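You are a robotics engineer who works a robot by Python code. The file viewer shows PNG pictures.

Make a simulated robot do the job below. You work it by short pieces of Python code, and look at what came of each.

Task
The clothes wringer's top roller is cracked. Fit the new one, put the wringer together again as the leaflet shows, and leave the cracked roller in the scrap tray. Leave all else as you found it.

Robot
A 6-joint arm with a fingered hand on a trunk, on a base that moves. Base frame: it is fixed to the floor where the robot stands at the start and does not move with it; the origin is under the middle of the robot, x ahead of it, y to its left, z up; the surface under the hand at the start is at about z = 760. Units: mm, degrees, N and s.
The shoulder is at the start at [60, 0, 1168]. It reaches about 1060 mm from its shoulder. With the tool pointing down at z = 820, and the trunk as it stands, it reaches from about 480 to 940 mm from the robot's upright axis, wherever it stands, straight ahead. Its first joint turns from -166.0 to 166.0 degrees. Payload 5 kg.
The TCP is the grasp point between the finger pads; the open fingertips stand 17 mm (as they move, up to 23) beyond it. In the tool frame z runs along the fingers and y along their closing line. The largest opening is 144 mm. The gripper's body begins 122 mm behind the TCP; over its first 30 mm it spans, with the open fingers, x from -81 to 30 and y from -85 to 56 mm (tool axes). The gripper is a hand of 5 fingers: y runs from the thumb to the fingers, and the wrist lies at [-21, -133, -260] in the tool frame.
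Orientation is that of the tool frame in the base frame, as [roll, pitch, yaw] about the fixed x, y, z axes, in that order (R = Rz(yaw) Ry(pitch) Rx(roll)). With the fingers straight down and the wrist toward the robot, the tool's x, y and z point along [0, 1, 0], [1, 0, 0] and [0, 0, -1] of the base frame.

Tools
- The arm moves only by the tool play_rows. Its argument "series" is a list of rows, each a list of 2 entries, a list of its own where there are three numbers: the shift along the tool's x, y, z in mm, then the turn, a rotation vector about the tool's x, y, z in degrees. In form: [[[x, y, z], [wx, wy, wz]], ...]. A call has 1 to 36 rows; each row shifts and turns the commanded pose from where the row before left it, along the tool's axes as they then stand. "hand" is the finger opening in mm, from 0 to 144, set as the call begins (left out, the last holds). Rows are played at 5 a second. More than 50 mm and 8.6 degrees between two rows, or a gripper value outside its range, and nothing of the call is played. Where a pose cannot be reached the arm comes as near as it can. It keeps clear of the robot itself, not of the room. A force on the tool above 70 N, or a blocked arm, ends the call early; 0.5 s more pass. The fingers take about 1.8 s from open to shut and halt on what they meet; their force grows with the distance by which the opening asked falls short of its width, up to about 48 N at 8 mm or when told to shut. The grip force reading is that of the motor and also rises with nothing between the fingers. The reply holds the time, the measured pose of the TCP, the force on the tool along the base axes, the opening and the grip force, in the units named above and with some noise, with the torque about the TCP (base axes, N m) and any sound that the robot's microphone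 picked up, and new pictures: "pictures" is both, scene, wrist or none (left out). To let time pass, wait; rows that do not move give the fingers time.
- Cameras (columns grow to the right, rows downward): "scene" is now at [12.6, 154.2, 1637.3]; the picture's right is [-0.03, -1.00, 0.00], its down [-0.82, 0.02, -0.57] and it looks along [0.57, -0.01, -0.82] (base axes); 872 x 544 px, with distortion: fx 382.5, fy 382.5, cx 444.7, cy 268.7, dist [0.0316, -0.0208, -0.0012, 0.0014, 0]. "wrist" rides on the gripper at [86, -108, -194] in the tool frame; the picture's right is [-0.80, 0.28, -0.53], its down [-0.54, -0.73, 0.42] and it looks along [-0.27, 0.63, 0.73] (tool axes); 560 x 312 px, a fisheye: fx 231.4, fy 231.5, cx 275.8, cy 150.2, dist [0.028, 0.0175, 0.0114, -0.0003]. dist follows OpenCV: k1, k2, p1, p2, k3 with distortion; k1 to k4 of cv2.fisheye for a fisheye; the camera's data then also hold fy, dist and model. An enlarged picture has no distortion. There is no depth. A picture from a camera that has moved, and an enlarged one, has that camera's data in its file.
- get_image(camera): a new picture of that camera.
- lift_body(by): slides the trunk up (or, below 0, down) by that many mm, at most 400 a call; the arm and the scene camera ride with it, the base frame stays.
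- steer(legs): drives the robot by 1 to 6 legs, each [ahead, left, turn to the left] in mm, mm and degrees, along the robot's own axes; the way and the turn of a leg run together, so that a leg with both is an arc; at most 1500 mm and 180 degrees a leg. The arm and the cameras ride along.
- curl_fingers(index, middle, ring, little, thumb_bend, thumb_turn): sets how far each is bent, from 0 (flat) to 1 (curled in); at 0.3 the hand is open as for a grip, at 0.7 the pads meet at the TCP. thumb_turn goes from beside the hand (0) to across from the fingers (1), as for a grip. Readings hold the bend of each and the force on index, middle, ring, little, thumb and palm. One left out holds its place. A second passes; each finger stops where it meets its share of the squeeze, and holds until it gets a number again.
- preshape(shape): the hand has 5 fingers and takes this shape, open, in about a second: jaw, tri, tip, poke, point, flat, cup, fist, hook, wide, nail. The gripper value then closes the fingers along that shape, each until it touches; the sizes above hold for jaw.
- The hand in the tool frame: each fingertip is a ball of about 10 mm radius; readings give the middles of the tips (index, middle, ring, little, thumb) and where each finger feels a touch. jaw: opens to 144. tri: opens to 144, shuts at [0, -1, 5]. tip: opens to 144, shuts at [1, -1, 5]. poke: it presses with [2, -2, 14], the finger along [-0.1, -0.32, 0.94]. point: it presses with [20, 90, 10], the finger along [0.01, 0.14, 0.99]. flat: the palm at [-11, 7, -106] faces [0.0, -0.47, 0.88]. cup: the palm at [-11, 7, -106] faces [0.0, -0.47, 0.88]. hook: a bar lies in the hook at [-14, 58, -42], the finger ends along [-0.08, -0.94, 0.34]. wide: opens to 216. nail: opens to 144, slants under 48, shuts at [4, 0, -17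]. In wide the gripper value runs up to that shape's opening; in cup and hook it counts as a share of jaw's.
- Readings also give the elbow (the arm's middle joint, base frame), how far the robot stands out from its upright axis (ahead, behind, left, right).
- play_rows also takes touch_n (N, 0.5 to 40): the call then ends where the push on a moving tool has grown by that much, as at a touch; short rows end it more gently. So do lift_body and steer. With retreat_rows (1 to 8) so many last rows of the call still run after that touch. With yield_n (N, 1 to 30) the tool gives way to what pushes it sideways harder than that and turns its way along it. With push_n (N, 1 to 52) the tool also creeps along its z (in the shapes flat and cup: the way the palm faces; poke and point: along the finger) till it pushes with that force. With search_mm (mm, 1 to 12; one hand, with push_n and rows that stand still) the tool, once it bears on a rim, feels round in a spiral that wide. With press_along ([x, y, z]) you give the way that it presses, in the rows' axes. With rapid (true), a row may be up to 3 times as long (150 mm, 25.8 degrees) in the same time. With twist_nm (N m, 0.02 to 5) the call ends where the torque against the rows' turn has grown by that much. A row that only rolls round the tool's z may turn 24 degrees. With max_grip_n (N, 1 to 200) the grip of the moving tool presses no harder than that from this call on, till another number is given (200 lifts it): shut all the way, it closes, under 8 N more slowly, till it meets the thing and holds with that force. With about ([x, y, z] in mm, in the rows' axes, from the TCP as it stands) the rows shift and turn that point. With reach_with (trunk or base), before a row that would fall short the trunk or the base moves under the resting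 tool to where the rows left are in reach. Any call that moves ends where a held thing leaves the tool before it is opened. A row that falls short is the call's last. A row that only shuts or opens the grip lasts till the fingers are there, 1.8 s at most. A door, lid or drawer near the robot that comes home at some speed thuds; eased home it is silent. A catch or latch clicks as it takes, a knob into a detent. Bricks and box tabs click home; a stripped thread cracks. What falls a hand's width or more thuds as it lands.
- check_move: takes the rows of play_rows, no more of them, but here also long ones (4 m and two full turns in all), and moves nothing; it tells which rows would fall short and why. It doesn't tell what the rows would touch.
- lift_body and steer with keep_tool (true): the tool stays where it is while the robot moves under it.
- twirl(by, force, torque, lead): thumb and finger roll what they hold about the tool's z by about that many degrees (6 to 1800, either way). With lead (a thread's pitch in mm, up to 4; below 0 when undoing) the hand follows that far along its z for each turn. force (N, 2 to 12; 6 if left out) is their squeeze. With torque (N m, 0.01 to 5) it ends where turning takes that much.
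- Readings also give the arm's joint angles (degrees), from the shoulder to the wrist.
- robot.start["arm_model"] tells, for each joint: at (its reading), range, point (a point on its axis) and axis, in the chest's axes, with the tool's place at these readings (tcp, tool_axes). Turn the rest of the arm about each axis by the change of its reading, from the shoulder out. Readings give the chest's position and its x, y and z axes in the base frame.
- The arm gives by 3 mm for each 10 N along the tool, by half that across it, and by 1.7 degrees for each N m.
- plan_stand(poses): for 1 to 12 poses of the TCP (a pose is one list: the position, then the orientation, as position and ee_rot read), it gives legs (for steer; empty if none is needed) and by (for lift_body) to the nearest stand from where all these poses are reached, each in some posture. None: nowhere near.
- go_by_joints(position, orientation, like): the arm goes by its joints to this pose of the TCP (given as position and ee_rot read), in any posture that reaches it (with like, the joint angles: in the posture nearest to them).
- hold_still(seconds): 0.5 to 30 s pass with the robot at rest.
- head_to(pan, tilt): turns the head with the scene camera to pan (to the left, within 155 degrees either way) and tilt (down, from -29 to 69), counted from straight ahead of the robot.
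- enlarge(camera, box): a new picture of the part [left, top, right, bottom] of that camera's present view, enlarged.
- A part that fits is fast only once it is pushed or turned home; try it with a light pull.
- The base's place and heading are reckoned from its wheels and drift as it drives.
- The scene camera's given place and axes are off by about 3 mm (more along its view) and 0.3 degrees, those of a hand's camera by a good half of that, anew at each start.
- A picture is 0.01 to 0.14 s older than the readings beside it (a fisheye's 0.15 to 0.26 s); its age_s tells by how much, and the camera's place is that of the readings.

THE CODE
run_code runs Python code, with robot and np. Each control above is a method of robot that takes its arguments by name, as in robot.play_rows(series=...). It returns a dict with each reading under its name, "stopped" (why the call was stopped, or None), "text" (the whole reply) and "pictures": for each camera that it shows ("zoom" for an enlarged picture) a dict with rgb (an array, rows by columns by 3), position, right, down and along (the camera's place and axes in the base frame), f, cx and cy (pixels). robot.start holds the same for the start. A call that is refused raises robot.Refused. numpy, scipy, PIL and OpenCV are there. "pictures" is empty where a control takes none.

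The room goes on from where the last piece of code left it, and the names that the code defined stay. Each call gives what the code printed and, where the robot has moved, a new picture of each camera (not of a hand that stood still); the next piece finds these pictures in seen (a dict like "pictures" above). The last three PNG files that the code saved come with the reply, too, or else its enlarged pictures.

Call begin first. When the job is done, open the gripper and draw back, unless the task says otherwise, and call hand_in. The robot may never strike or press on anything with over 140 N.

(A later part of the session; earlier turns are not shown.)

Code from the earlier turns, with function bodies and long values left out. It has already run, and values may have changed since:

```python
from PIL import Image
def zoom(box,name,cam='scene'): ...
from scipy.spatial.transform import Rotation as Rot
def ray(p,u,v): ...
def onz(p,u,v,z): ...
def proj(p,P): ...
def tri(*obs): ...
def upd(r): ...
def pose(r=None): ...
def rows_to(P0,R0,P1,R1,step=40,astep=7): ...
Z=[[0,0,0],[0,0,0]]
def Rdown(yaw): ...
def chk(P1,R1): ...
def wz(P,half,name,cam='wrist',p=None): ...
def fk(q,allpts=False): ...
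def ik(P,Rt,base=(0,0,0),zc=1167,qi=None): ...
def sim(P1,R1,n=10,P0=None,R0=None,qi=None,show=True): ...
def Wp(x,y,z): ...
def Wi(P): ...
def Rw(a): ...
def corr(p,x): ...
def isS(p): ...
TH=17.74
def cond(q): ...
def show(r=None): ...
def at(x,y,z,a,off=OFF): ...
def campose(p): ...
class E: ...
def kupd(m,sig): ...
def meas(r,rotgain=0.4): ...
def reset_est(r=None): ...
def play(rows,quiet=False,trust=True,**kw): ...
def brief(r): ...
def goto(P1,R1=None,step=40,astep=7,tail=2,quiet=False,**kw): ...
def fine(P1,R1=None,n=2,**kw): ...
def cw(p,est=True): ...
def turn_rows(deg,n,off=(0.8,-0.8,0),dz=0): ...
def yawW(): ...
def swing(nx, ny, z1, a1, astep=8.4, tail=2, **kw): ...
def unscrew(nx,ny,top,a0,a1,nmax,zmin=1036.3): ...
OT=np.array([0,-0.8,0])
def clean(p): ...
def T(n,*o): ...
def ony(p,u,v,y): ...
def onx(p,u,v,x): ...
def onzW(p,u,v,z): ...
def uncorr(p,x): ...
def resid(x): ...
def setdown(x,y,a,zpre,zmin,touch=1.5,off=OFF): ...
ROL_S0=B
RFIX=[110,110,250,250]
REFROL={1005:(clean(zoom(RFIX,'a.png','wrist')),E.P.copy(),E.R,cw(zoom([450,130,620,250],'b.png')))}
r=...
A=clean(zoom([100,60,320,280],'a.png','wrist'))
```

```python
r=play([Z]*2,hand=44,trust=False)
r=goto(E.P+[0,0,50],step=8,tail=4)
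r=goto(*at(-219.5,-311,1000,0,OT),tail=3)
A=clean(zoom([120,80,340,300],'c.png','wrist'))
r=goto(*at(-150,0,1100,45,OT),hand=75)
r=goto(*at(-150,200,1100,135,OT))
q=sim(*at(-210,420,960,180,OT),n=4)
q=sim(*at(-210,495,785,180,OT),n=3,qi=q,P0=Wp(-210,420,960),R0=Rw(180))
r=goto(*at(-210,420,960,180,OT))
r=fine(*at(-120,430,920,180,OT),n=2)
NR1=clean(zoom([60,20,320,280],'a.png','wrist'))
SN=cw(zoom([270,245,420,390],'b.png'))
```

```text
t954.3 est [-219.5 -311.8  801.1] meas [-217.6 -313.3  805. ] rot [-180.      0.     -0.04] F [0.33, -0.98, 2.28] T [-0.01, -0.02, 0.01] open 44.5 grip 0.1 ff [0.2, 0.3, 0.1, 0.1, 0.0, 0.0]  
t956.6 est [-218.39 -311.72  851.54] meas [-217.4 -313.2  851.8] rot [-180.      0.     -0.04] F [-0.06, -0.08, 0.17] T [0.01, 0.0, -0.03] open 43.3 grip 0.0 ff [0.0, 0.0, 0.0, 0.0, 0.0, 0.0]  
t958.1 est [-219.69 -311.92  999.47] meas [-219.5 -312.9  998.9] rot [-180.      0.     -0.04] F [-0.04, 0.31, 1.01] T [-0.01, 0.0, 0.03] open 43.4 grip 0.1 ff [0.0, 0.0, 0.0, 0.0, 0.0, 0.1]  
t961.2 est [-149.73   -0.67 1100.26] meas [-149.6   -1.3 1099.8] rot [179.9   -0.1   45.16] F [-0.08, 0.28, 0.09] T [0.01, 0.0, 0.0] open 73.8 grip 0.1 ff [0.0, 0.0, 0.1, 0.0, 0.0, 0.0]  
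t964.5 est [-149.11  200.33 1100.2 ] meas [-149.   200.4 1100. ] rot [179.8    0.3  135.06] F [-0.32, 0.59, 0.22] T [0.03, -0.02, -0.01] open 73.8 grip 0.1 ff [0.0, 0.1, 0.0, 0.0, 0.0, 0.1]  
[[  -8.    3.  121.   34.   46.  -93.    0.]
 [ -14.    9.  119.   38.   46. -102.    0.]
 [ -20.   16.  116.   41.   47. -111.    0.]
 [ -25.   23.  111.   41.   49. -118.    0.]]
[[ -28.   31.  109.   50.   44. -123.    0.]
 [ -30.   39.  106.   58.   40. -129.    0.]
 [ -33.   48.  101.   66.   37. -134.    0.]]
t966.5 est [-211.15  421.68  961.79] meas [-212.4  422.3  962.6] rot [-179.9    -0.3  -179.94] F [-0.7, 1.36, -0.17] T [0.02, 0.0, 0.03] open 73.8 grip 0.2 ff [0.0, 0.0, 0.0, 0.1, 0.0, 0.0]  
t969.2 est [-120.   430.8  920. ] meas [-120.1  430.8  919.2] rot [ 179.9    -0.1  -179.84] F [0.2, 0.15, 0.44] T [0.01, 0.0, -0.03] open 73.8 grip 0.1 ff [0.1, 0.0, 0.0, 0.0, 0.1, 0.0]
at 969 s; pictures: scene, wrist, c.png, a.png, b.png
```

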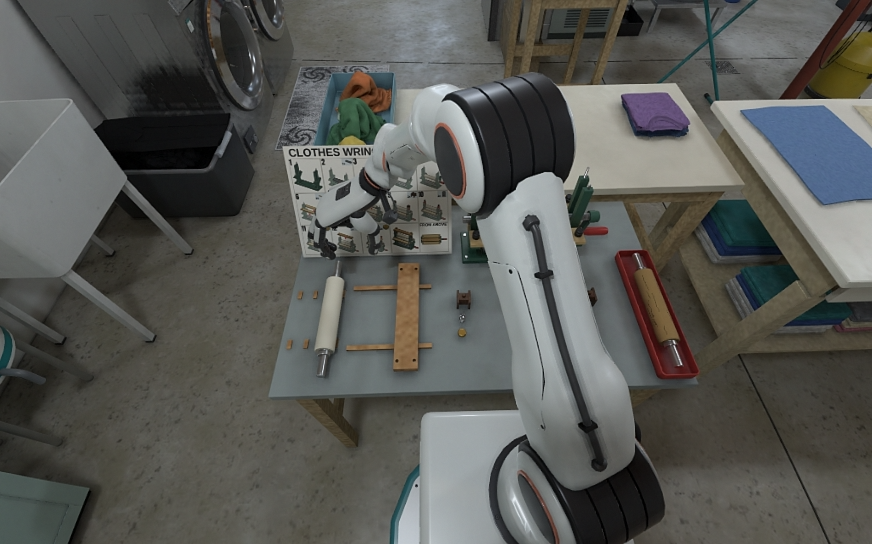

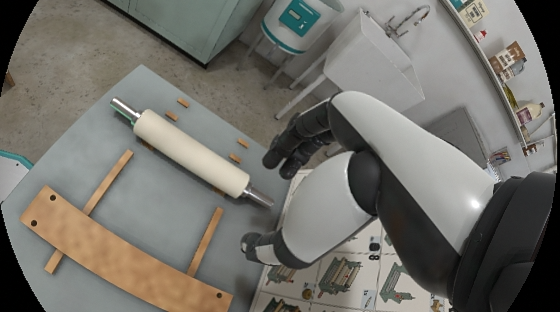

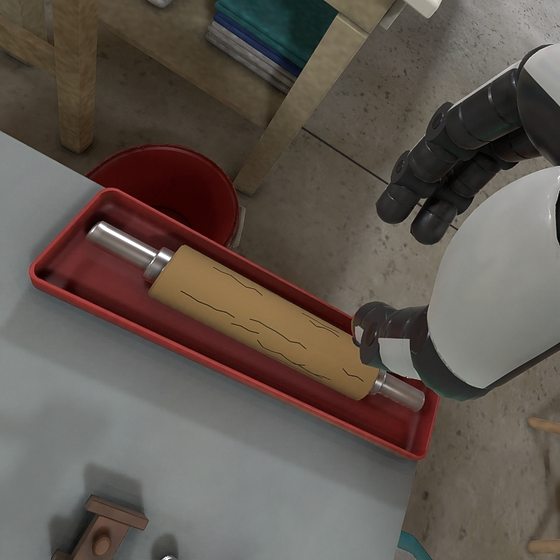

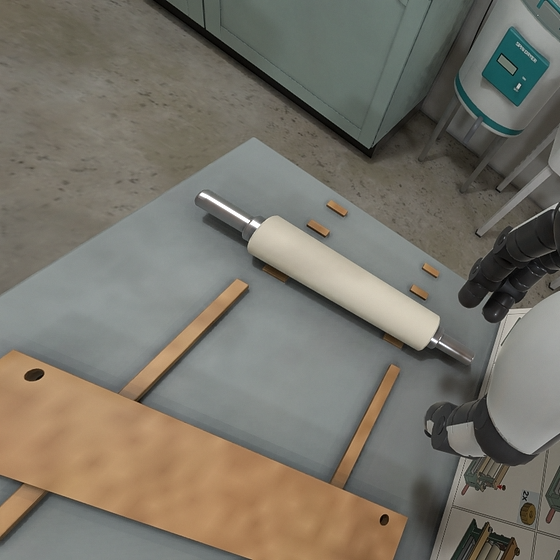

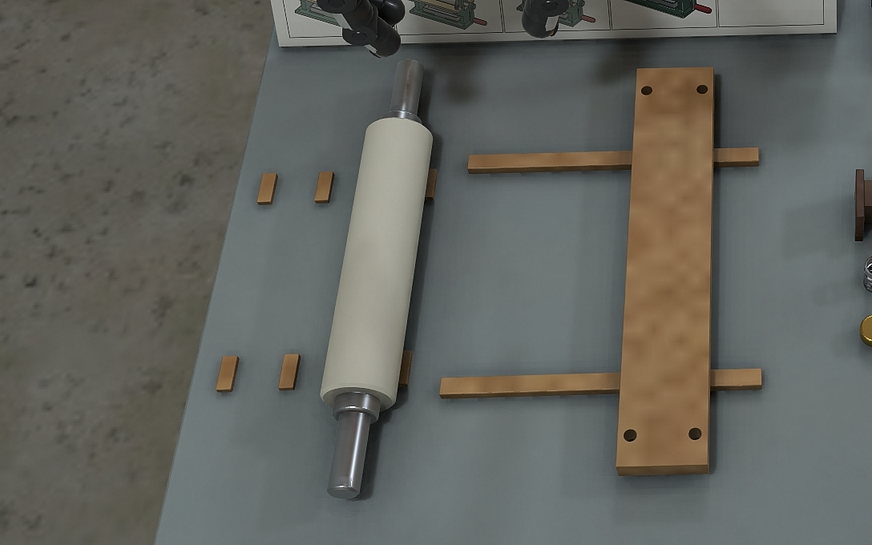

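```python
for n,p,uv in [('near S',SN,(344,491)),('far S',SN,(410,68)),('near W',NR1,(202,198)),('far W',NR1,(470,361))]: print(n,onzW(p,*uv,783.8))
T('near',(SN,344,491),(NR1,202,198));T('far',(SN,410,68),(NR1,470,361))
r=fine(*at(-260,470,900,180,OT),n=2)
NR2=clean(zoom([120,90,240,210],'a.png','wrist'))
r=fine(*at(-205,496,850,180,OT),n=2)
NR3=clean(zoom(RFIX,'b.png','wrist'))
```

```text
near S [-371.74  500.92  783.8 ]
far S [-56.62 501.41 783.8 ]
near W [-373.61  500.67  783.8 ]
far W [-56.25 497.1  783.8 ]
near [-372.6  499.9  785.8] [0.3, 0.3]
far [-51.2 503.2 774.7] [1.4, 1.4]
t971.7 est [-259.95  470.68  900.16] meas [-260.7  470.   899.8] rot [ 179.8     0.1  -180.04] F [0.06, -0.12, -0.06] T [0.01, 0.04, 0.03] open 73.8 grip 0.1 ff [0.1, 0.0, 0.0, 0.1, 0.0, 0.1]  
t973.7 est [-204.82  496.74  850.02] meas [-204.8  497.1  849.6] rot [-179.9    -0.1  -179.84] F [-0.02, -0.03, 0.32] T [-0.01, -0.01, 0.0] open 73.8 grip 0.1 ff [0.0, 0.0, 0.0, 0.1, 0.1, 0.0]
at 974 s; pictures: scene, wrist, a.png, b.png
```

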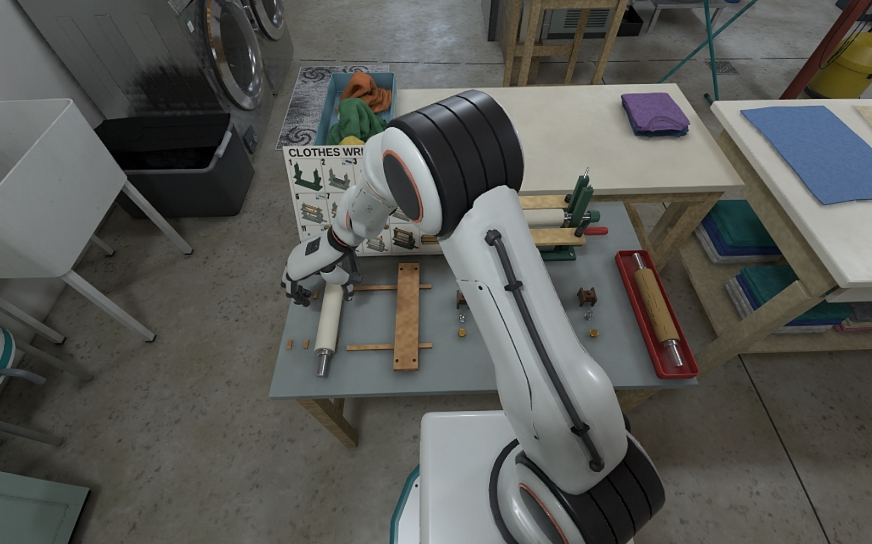

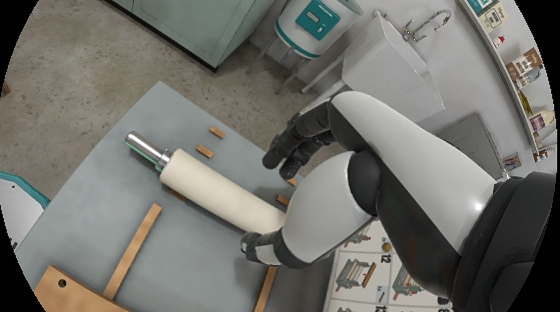

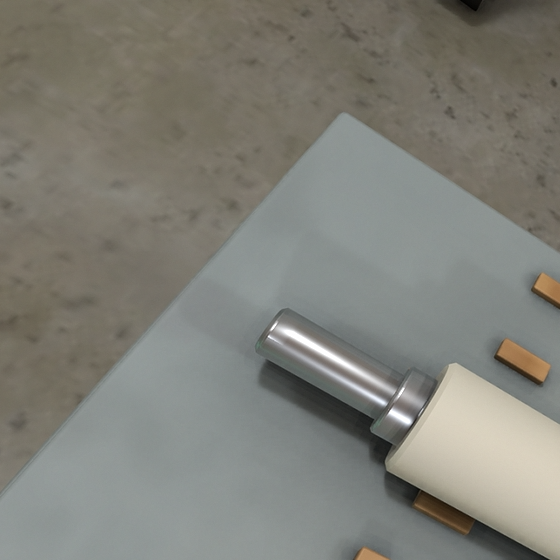

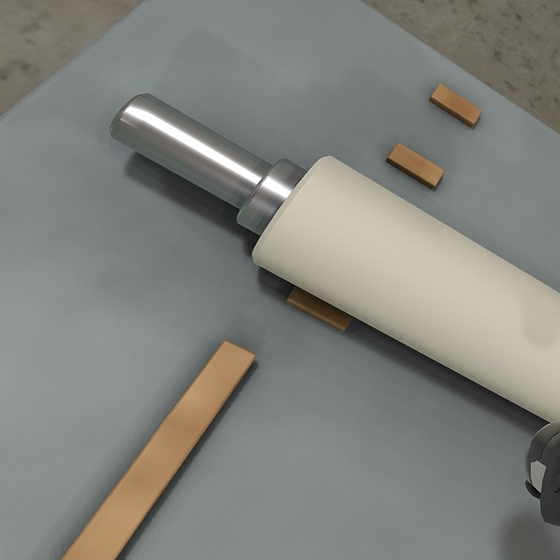

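```python
print(onzW(NR3,127,116,783.8),onzW(NR3,291,211,783.8),onzW(NR2,272,331,783.8),onzW(NR2,420,417,783.8))
r=fine(*at(-214.3,499.5,835,180,OT),n=1)
r=goto(*at(-214.3,499.5,785.5,180,OT),step=3,touch_n=3); assert not r['stopped']
r=fine(*at(-214.3,499.5,785.5,180,OT),n=1)
A=clean(zoom(RFIX,'a.png','wrist'))
print(proj(A,[E.P+E.R.apply([158,-1.3,1.7]),E.P+E.R.apply([98,-1.3,1.7])]))
p,P_,R_,_=REFROL[1026]
o,d=ray(p,150,57); o=R_.inv().apply(o-P_); d=R_.inv().apply(d); print('old end',o+d*(7-o[2])/d[2])
o,d=ray(p,343,172); o=R_.inv().apply(o-P_); d=R_.inv().apply(d); print('old body',o+d*(7-o[2])/d[2])
```

```text
[-374.65  501.02  783.8 ] [-313.67  500.22  783.8 ] [-373.84  500.74  783.8 ] [-313.93  500.04  783.8 ]
t974.6 est [-214.38  500.4   834.88] meas [-214.8  500.5  835.1] rot [-179.9    -0.1  -179.84] F [0.21, -0.02, -0.29] T [0.0, 0.01, -0.01] open 73.8 grip 0.1 ff [0.0, 0.0, 0.0, 0.2, 0.1, 0.0]  
t978.6 est [-214.25  500.31  785.6 ] meas [-214.1  500.   786. ] rot [-179.9    -0.1  -179.84] F [0.09, -0.52, -0.12] T [-0.01, 0.0, -0.04] open 73.8 grip 0.1 ff [0.0, 0.1, 0.1, 0.0, 0.0, 0.0]  
t979.5 est [-214.28  500.3   785.44] meas [-213.8  499.4  784.8] rot [-179.9    -0.1  -179.84] F [-0.04, 0.04, -0.17] T [0.0, 0.03, 0.0] open 73.8 grip 0.1 ff [0.1, 0.1, 0.0, 0.1, 0.0, 0.0]  
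[[154.52  42.9 ]
 [352.37 161.1 ]]
old end [157.95  -2.9    7.  ]
old body [98.62 -3.17  7.  ]
at 980 s; pictures: scene, wrist, a.png
```

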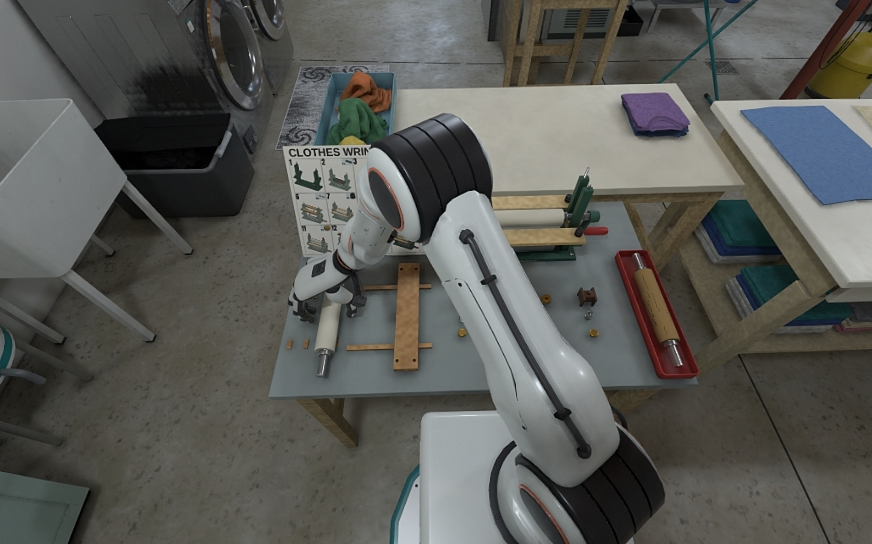

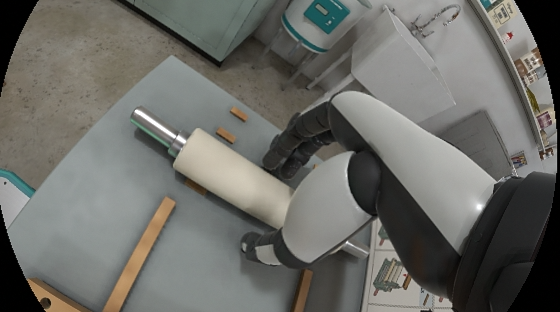

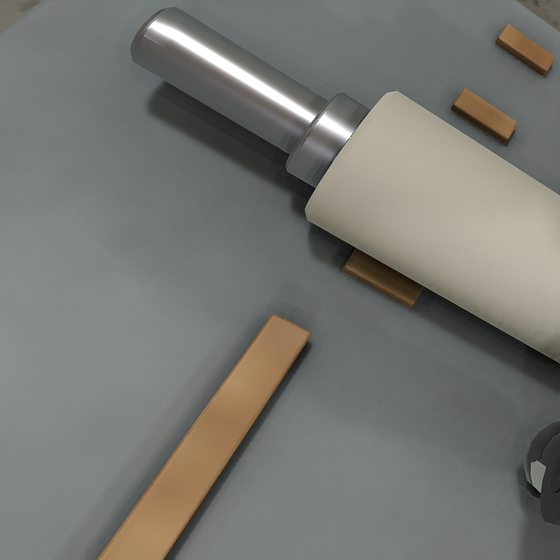

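```python
r=play([[[1.3,2.0,0],[0,0,0]],Z,Z],trust=False)
r=play([Z]*5,hand=0,max_grip_n=32,trust=False); show(); print(r['fingertips'])
A=clean(zoom(RFIX,'a.png','wrist'))
r=play([[[0,0,-1.5],[0,0,0]]]*8+[Z]*10,trust=False); show(); print(r['fingertips'])
NRH=clean(zoom(RFIX,'b.png','wrist'))
```

```text
t980.2 est [-215.59  502.3   785.44] meas [-215.5  502.2  783.8] rot [-179.9    -0.1  -179.84] F [-0.2, -0.01, 0.29] T [0.02, -0.01, 0.0] open 73.8 grip 0.0 ff [0.0, 0.1, 0.0, 0.0, 0.0, 0.1]  
t983.0 est [-215.59  502.3   785.44] meas [-215.7  502.6  783.6] rot [-179.9    -0.1  -179.84] F [-0.3, 0.55, -0.04] T [0.0, 0.02, -0.01] open 36.4 grip 31.7 ff [17.5, 14.5, 0.0, 0.1, 30.8, 0.0]  
W [-215.69  502.6   783.6 ] yaw -179.8 tips [12.4, 27.9, 5.7] [0.2, -32.1, 4.3] touch [[12.6, 20.7, 4.7], [-11.5, 21.8, 4.8], None, None, [0.0, -24.9, 3.4]] mean [-0.3, 0.55, -0.04] q [-33.7, 47.3, 0.0, 102.0, 66.7, 36.3, -133.7]
[[12.4, 27.9, 5.7], [-11.8, 28.0, 4.5], [-35.9, -8.9, -91.3], [-52.2, -8.3, -100.3], [0.2, -32.1, 4.3]]
t986.7 est [-215.58  502.31  797.44] meas [-216.3  502.7  796.4] rot [-179.8     0.   -180.44] F [0.07, 0.16, -8.75] T [-0.01, 0.0, -0.03] open 35.8 grip 32.1 ff [16.5, 14.3, 0.0, 0.0, 30.4, 0.1]  
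W [-216.29  502.69  796.4 ] yaw -180.4 tips [12.4, 27.9, 5.7] [-0.6, -32.2, 4.6] touch [[11.9, 20.4, 6.1], [-11.7, 20.5, 5.4], None, None, [-1.5, -25.0, 3.7]] mean [0.07, 0.16, -8.75] q [-33.7, 45.5, 0.0, 102.8, 65.5, 36.2, -131.7]
[[12.4, 27.9, 5.7], [-11.7, 27.8, 5.9], [-36.1, -6.9, -92.6], [-51.5, -7.7, -99.7], [-0.6, -32.2, 4.6]]
at 987 s; pictures: scene, wrist, a.png, b.png
```

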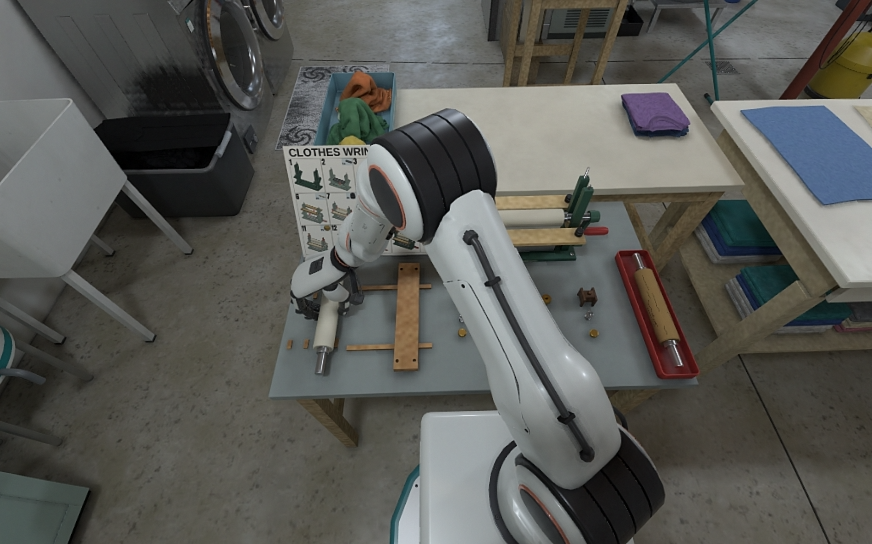

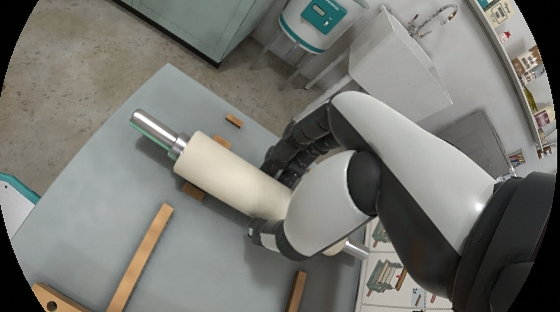

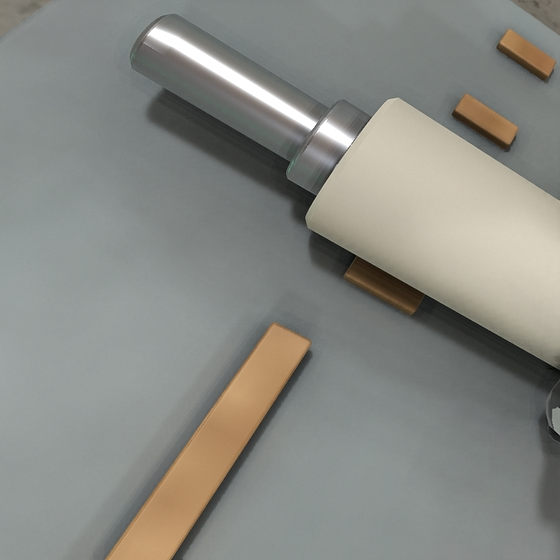

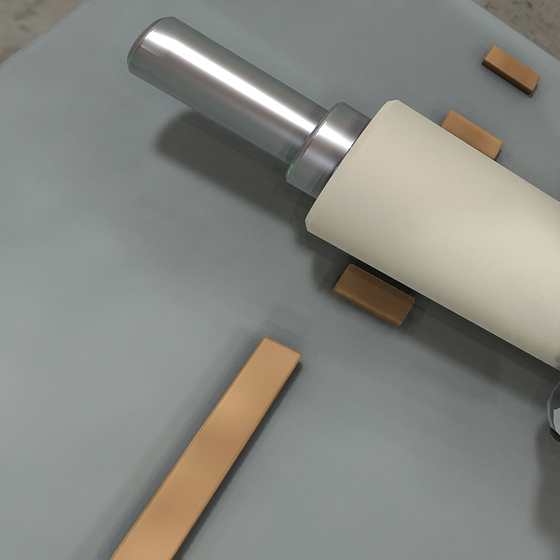

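```python
r=goto(*at(-220,500,900,180,OT),step=10); assert not r['stopped']
r=goto(*at(-220,420,1100,180,OT),step=15); assert not r['stopped']
r=goto(*at(-150,170,1100,130,OT),step=15,astep=3); assert not r['stopped']
r=goto(*at(0,0,1100,90,OT),step=15,astep=3); assert not r['stopped']
r=fine(*at(0,0,1075,90,OT),n=2); show()
A=clean(zoom(RFIX,'a.png','wrist'))
B=cw(zoom([450,130,620,250],'b.png'))
```

```text
t989.4 est [-220.   500.8  900. ] meas [-220.3  501.9  900.2] rot [-179.8     0.   -180.44] F [0.01, -0.21, -8.12] T [0.01, 0.05, 0.0] open 35.5 grip 32.3 ff [16.2, 14.7, 0.0, 0.0, 30.8, 0.0]  
t993.0 est [-220.   420.8 1100. ] meas [-221.7  421.8 1099. ] rot [-179.9     0.1  -180.44] F [0.08, -0.43, -8.32] T [0.02, 0.01, 0.03] open 35.0 grip 31.6 ff [15.9, 14.7, 0.1, 0.0, 30.2, 0.1]  
t997.2 est [-149.39  170.51 1100.  ] meas [-151.5  171.8 1098.2] rot [179.9   -0.1  129.76] F [0.27, -0.38, -8.46] T [0.02, -0.03, 0.01] open 34.5 grip 32.1 ff [15.7, 14.4, 0.0, 0.1, 29.8, 0.0]  
t1001.7 est [   0.8   -0.  1100. ] meas [  -4.7   -0.3 1098.9] rot [179.6    0.1   89.76] F [0.4, -0.42, -8.93] T [0.01, -0.02, 0.01] open 34.5 grip 31.7 ff [15.8, 14.2, 0.0, 0.1, 30.0, 0.0]  
t1003.6 est [   0.8    0.  1075. ] meas [   3.    -0.8 1073.9] rot [179.9   -0.5   89.76] F [0.14, 0.1, -9.06] T [0.03, 0.0, 0.0] open 34.5 grip 32.4 ff [15.8, 14.3, 0.0, 0.0, 30.0, 0.0]  
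W [   3.03   -0.78 1073.9 ] yaw 89.8 tips [13.3, 27.3, 5.5] [-0.1, -33.4, 3.7] touch [[13.2, 20.6, 5.7], [-11.6, 21.2, 5.3], None, None, [0.8, -24.9, 3.5]] mean [0.14, 0.1, -9.06] q [10.9, 15.9, 0.0, 102.7, 8.8, 29.6, -30.9]
at 1004 s; pictures: scene, wrist, a.png, b.png
```

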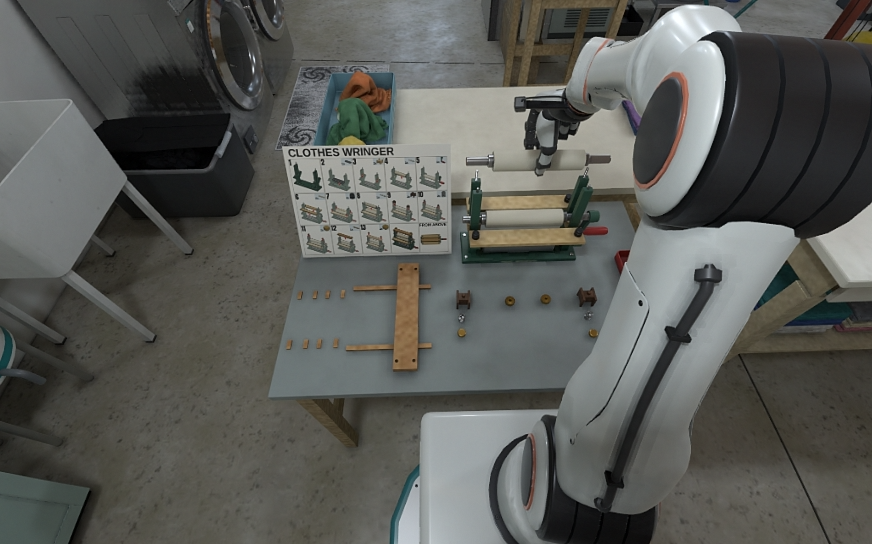

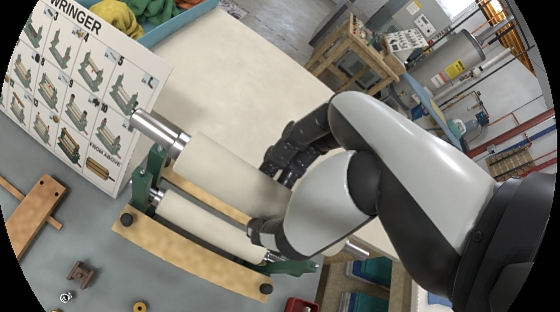

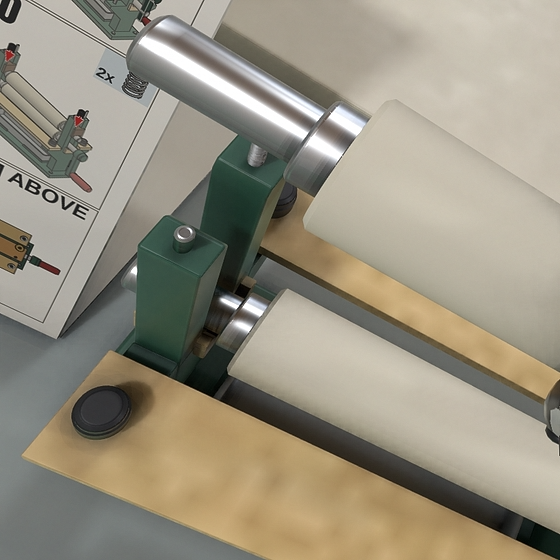

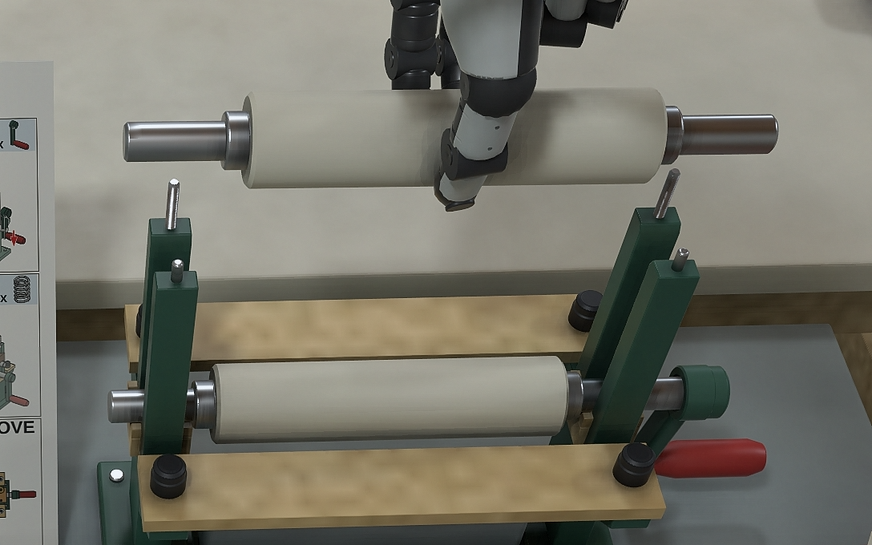

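```python
r=fine(*at(0,0,1048,90,OT),n=2)
r=play([Z]*6,trust=False); show()
A=cw(zoom(RFIX,'a.png','wrist')); 
A2=cw(zoom([325,215,395,285],'c.png','wrist'))
B=cw(zoom([450,130,620,250],'b.png'))
```

```text
t1005.4 est [   0.8    0.  1048. ] meas [   0.8   -1.2 1047.5] rot [179.9   -0.5   89.76] F [0.14, 0.13, -8.88] T [0.01, -0.02, -0.01] open 34.5 grip 32.1 ff [15.7, 14.2, 0.1, 0.0, 30.0, 0.0]  
t1006.7 est [   0.8    0.  1048. ] meas [   0.8   -1.2 1047.5] rot [179.9   -0.5   89.76] F [0.0, -0.07, -8.85] T [-0.03, -0.07, 0.02] open 33.8 grip 32.5 ff [16.1, 14.5, 0.1, 0.0, 30.5, 0.0]  
W [   0.79   -1.22 1047.5 ] yaw 89.8 tips [11.5, 26.6, 6.8] [-0.1, -33.4, 3.7] touch [[11.7, 20.9, 6.0], [-13.2, 21.1, 4.9], None, None, [-0.4, -25.1, 3.5]] mean [0.0, -0.07, -8.85] q [10.9, 17.6, 0.0, 104.5, 12.1, 25.7, -32.5]
at 1007 s; pictures: scene, wrist, a.png, c.png, b.png
```

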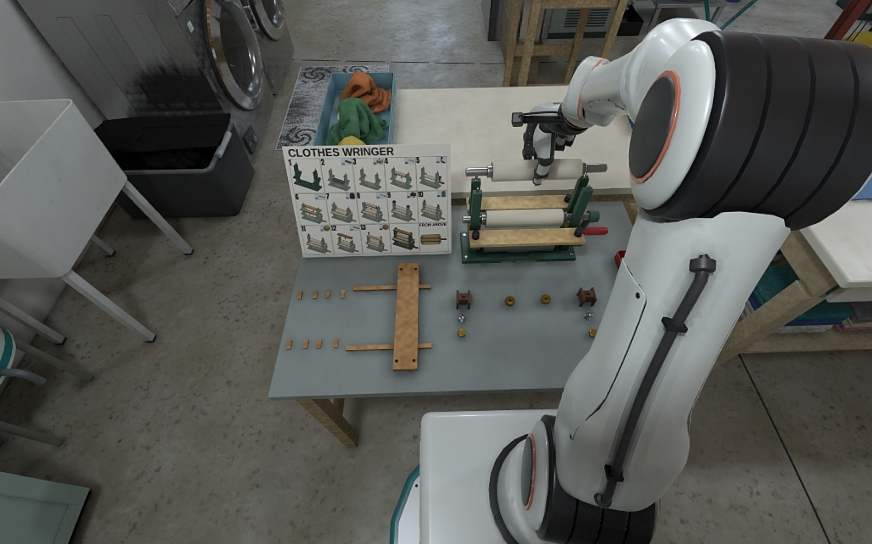

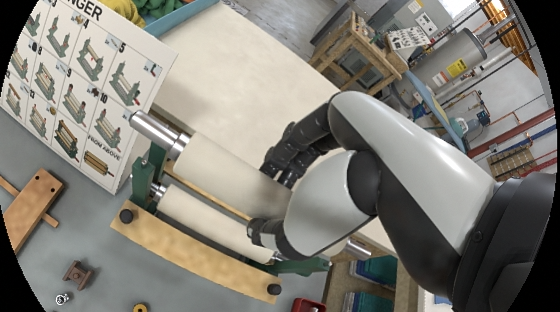

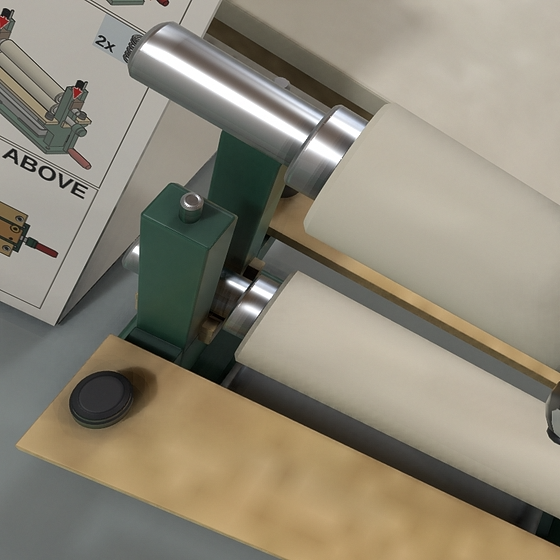

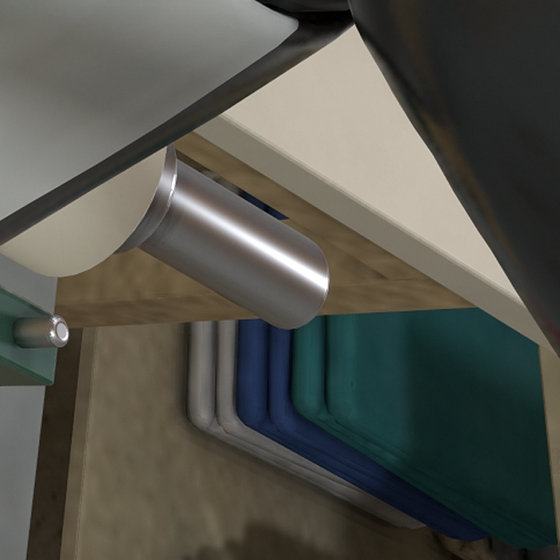

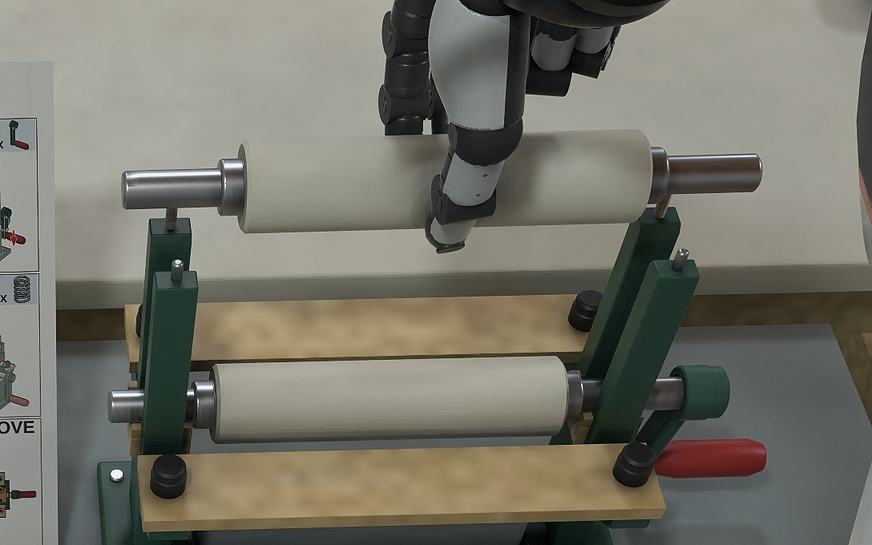

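```python
T('L',(A,149,51),(B,124,190));T('R',(A2,304,289),(B,754,173))
T('pinL',(A,191,202),(B,178,263));T('pinR',(A2,61,331),(B,684,252))
p,P_,R_,Sb=REFROL[1026]
T('oldL',(p,150,57),(Sb,120,231)); print('old ends at x=-1',onx(Sb,120,231,-1.5),onx(Sb,733,215,-1.5),'new',onx(B,124,190,-1.5),onx(B,754,173,-1.5))
print('lower roller ends',onx(B,214,403,0),onx(B,561,394,0),onx(B,111,407,0))
```

```text
L [  -1.3  157.  1044.9] [0.2, 0.2]
R [  -3.5 -158.4 1048.4] [0.4, 0.4]
pinL [ -20.6  129.5 1013.3] [0.1, 0.1]
pinR [ -20.6 -129.9 1011.9] [0.1, 0.1]
oldL [  -2.1  158.4 1019.1] [0.2, 0.2]
old ends at x=-1 [  -1.5   158.21 1018.38] [  -1.5  -157.8  1018.75] new [  -1.5   157.14 1045.33] [  -1.5  -159.5  1046.18]
lower roller ends [  0.    98.61 884.32] [   0.   -102.47  884.14] [  0.   158.04 883.24]
at 1007 s; pictures: none, as the robot has not moved
```

```python
r=goto(*at(1.3,1.0,1048,90.3,OT),tail=3,trust=False)
r=goto(*at(1.3,1.0,1021,90.3,OT),step=2,touch_n=3,trust=False); assert not r['stopped']
A=cw(zoom(RFIX,'a.png','wrist')); B=cw(zoom([450,130,620,250],'b.png'))
r=goto(*at(1.3,1.0,995,90.3,OT),step=1,touch_n=3,trust=False); show()
A2=cw(zoom(RFIX,'c.png','wrist'))
```

```text
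t1007.6 est [   2.1    1.  1048. ] meas [   1.5    1.5 1047.3] rot [179.9   -0.3   90.36] F [0.3, -0.1, -8.88] T [0.0, 0.0, 0.0] open 33.8 grip 32.3 ff [16.1, 14.6, 0.0, 0.0, 30.5, 0.0]  
t1011.0 est [   2.1    1.  1021. ] meas [   4.2    1.7 1021.7] rot [179.9   -0.3   90.36] F [-0.38, 0.55, -8.83] T [0.0, -0.02, 0.0] open 33.8 grip 32.0 ff [16.1, 14.7, 0.0, 0.1, 30.5, 0.0]  
t1015.8 est [   2.1    1.  1001.4] meas [   4.3   -0.4 1001.4] rot [179.9   -0.3   90.26] F [-2.2, -0.3, -9.2] T [-0.02, -0.03, -0.04] open 33.5 grip 31.9 ff [15.7, 14.8, 0.0, 0.1, 31.4, 0.0] STOP: stopped in row 22: the force on the tool changed by as much as was asked; the commanded pose now lies on the row's line, as far along as the tool got 
W [   4.32   -0.35 1001.4 ] yaw 90.3 tips [11.5, 26.6, 6.8] [-1.0, -33.9, 4.4] touch [[11.5, 19.8, 5.2], [-12.7, 20.9, 4.6], None, None, [-0.3, -24.5, 2.6]] mean None q [10.8, 21.7, 0.0, 105.9, 19.5, 20.0, -37.6]
at 1016 s; pictures: scene, wrist, a.png, b.png, c.png
```

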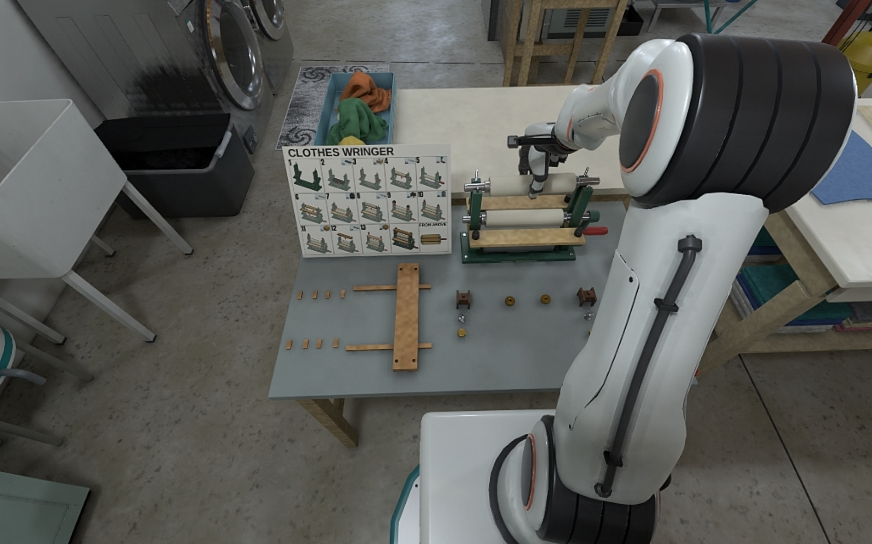

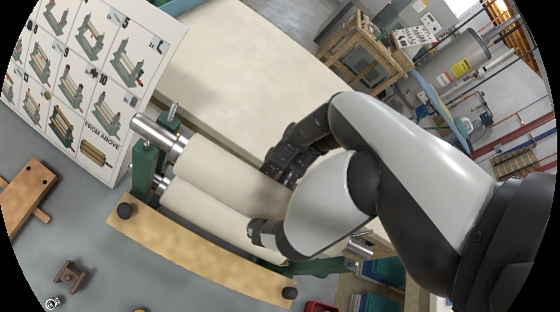

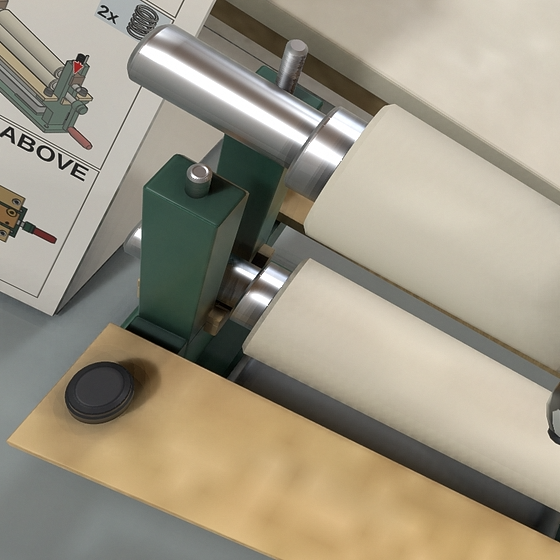

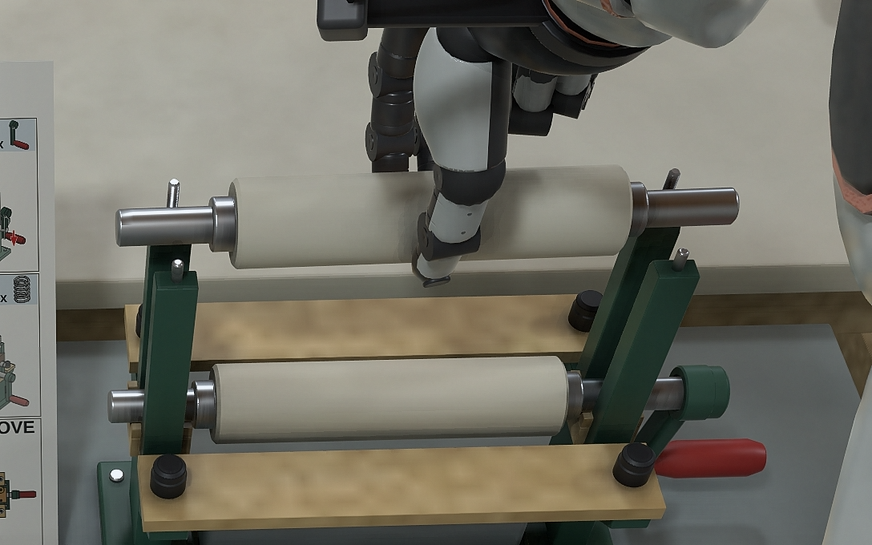

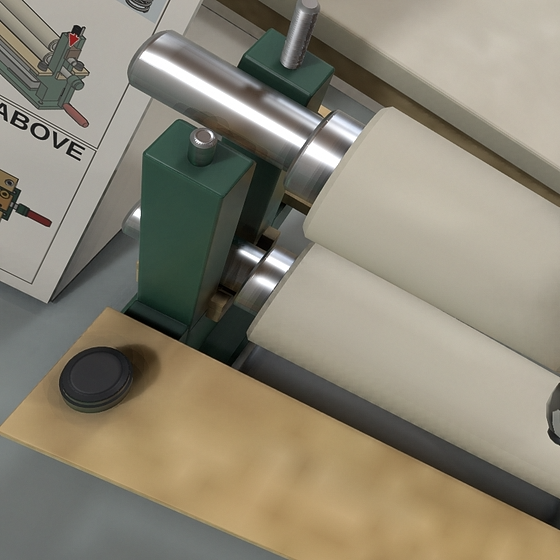

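```python
def FW(r): return Rot.from_euler('z',-TH,degrees=True).apply(r.get('mean force',r['wrist_force']))
def mv(dx,dy,dz,n=1,tail=3,**kw):
    d=E.R.inv().apply(Wp(dx,dy,dz)-Wp(0,0,0))/n
    kw.setdefault('trust',False)
    r=play([[list(map(float,d)),[0,0,0]]]*n+[Z]*tail,quiet=True,**kw)
    print('est',Wi(E.P).round(1),'meas',Wi(r['position']).round(1),'FW',FW(r).round(1),'T',r['wrist_torque'],'open',r['opening'],'ff',r['finger forces'],'STOP' if r['stopped'] else '')
    return r
r=mv(-2,0,0)
for i in range(5):
    r=mv(0,0,-8,n=5,touch_n=3)
    if r['stopped']: break
A=cw(zoom(RFIX,'a.png','wrist')); B=cw(zoom([450,130,620,250],'b.png'))
```

```text
est [   0.1    1.  1001.4] meas [   1.3    1.9 1001.4] FW [-0.2  0.1 -8.6] T [0.02, -0.01, -0.01] open 33.5 ff [16.0, 15.0, 0.0, 0.0, 31.1, 0.1] 
est [  0.1   1.  993.4] meas [  0.9   0.4 994.5] FW [-1.1 -0.2 -7.6] T [-0.07, -0.06, -0.15] open 34.8 ff [16.6, 15.3, 0.1, 0.0, 32.8, 0.0] 
est [  0.1   1.  985.4] meas [  2.1   1.3 984.8] FW [-0.4  0.3 -8.6] T [-0.04, -0.04, -0.04] open 34.7 ff [16.9, 14.6, 0.1, 0.1, 31.9, 0.0] 
est [  0.1   1.  977.4] meas [  1.9   1.6 977.5] FW [-0.6 -0.4 -8.6] T [0.0, 0.0, -0.08] open 34.1 ff [16.3, 13.2, 0.1, 0.1, 29.9, 0.0] 
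est [  0.1   1.  969.4] meas [  2.1   0.  969.5] FW [-0.1  0.6 -8.6] T [0.03, -0.04, 0.02] open 34.1 ff [16.3, 13.3, 0.0, 0.1, 29.6, 0.0] 
est [  0.1   1.  961.4] meas [  1.9   1.9 961.2] FW [-0.2  0.2 -8.7] T [0.01, 0.01, 0.02] open 34.6 ff [16.1, 13.1, 0.0, 0.0, 29.2, 0.0]
at 1026 s; pictures: scene, wrist, a.png, b.png
```

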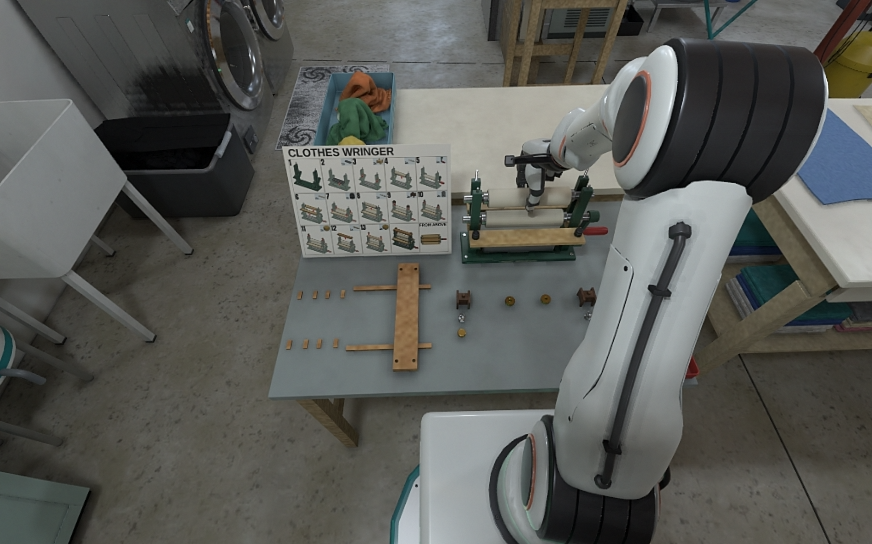

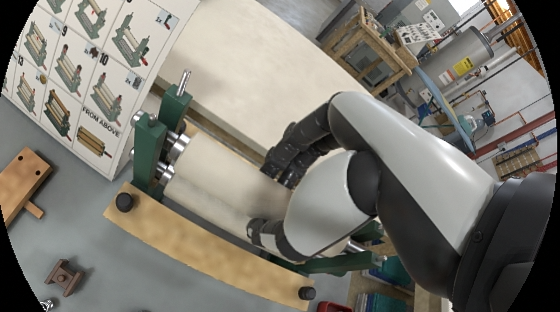

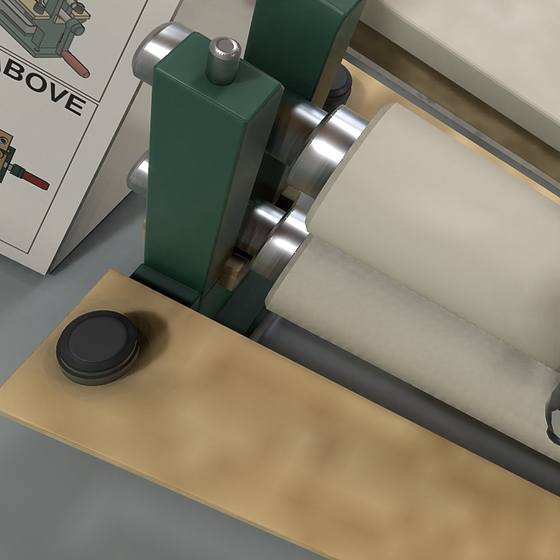

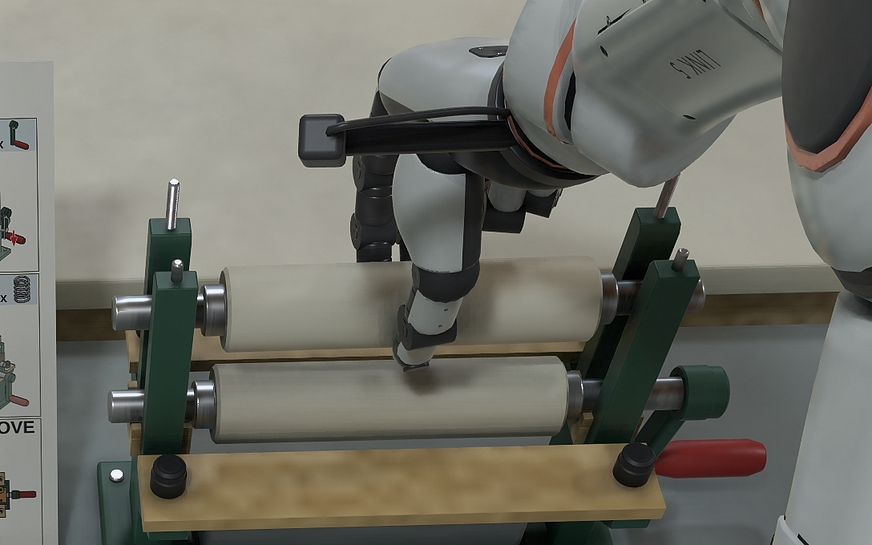

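```python
r=mv(0,0,-18,n=9,touch_n=3)
r=mv(0,0,-16,n=20,touch_n=3)
r=mv(0,0,0)
B=cw(zoom([450,130,620,250],'b.png'))
a=ROL_S0['rgb'][280:450]; b=B['rgb'][280:450]
Image.fromarray(np.vstack([a,b])).resize((1308,510)).save('a.png')
```

```text
est [  0.1   1.  943.4] meas [  1.9   0.6 943.9] FW [-0.4  0.  -8.5] T [0.01, -0.03, -0.02] open 34.6 ff [16.0, 13.7, 0.1, 0.0, 29.9, 0.0] 
est [  0.1   1.  933.3] meas [  1.7   1.4 933.3] FW [-1.1 -0.6 -6.7] T [0.06, -0.01, -0.12] open 34.3 ff [16.4, 13.1, 0.0, 0.0, 30.6, 0.1] STOP
est [  0.1   1.  933.3] meas [  1.7   1.4 933.3] FW [-1.1 -0.6 -7.1] T [0.01, -0.01, -0.11] open 34.3 ff [16.2, 13.2, 0.0, 0.1, 30.6, 0.0]
at 1033 s; pictures: scene, wrist, b.png, a.png
```

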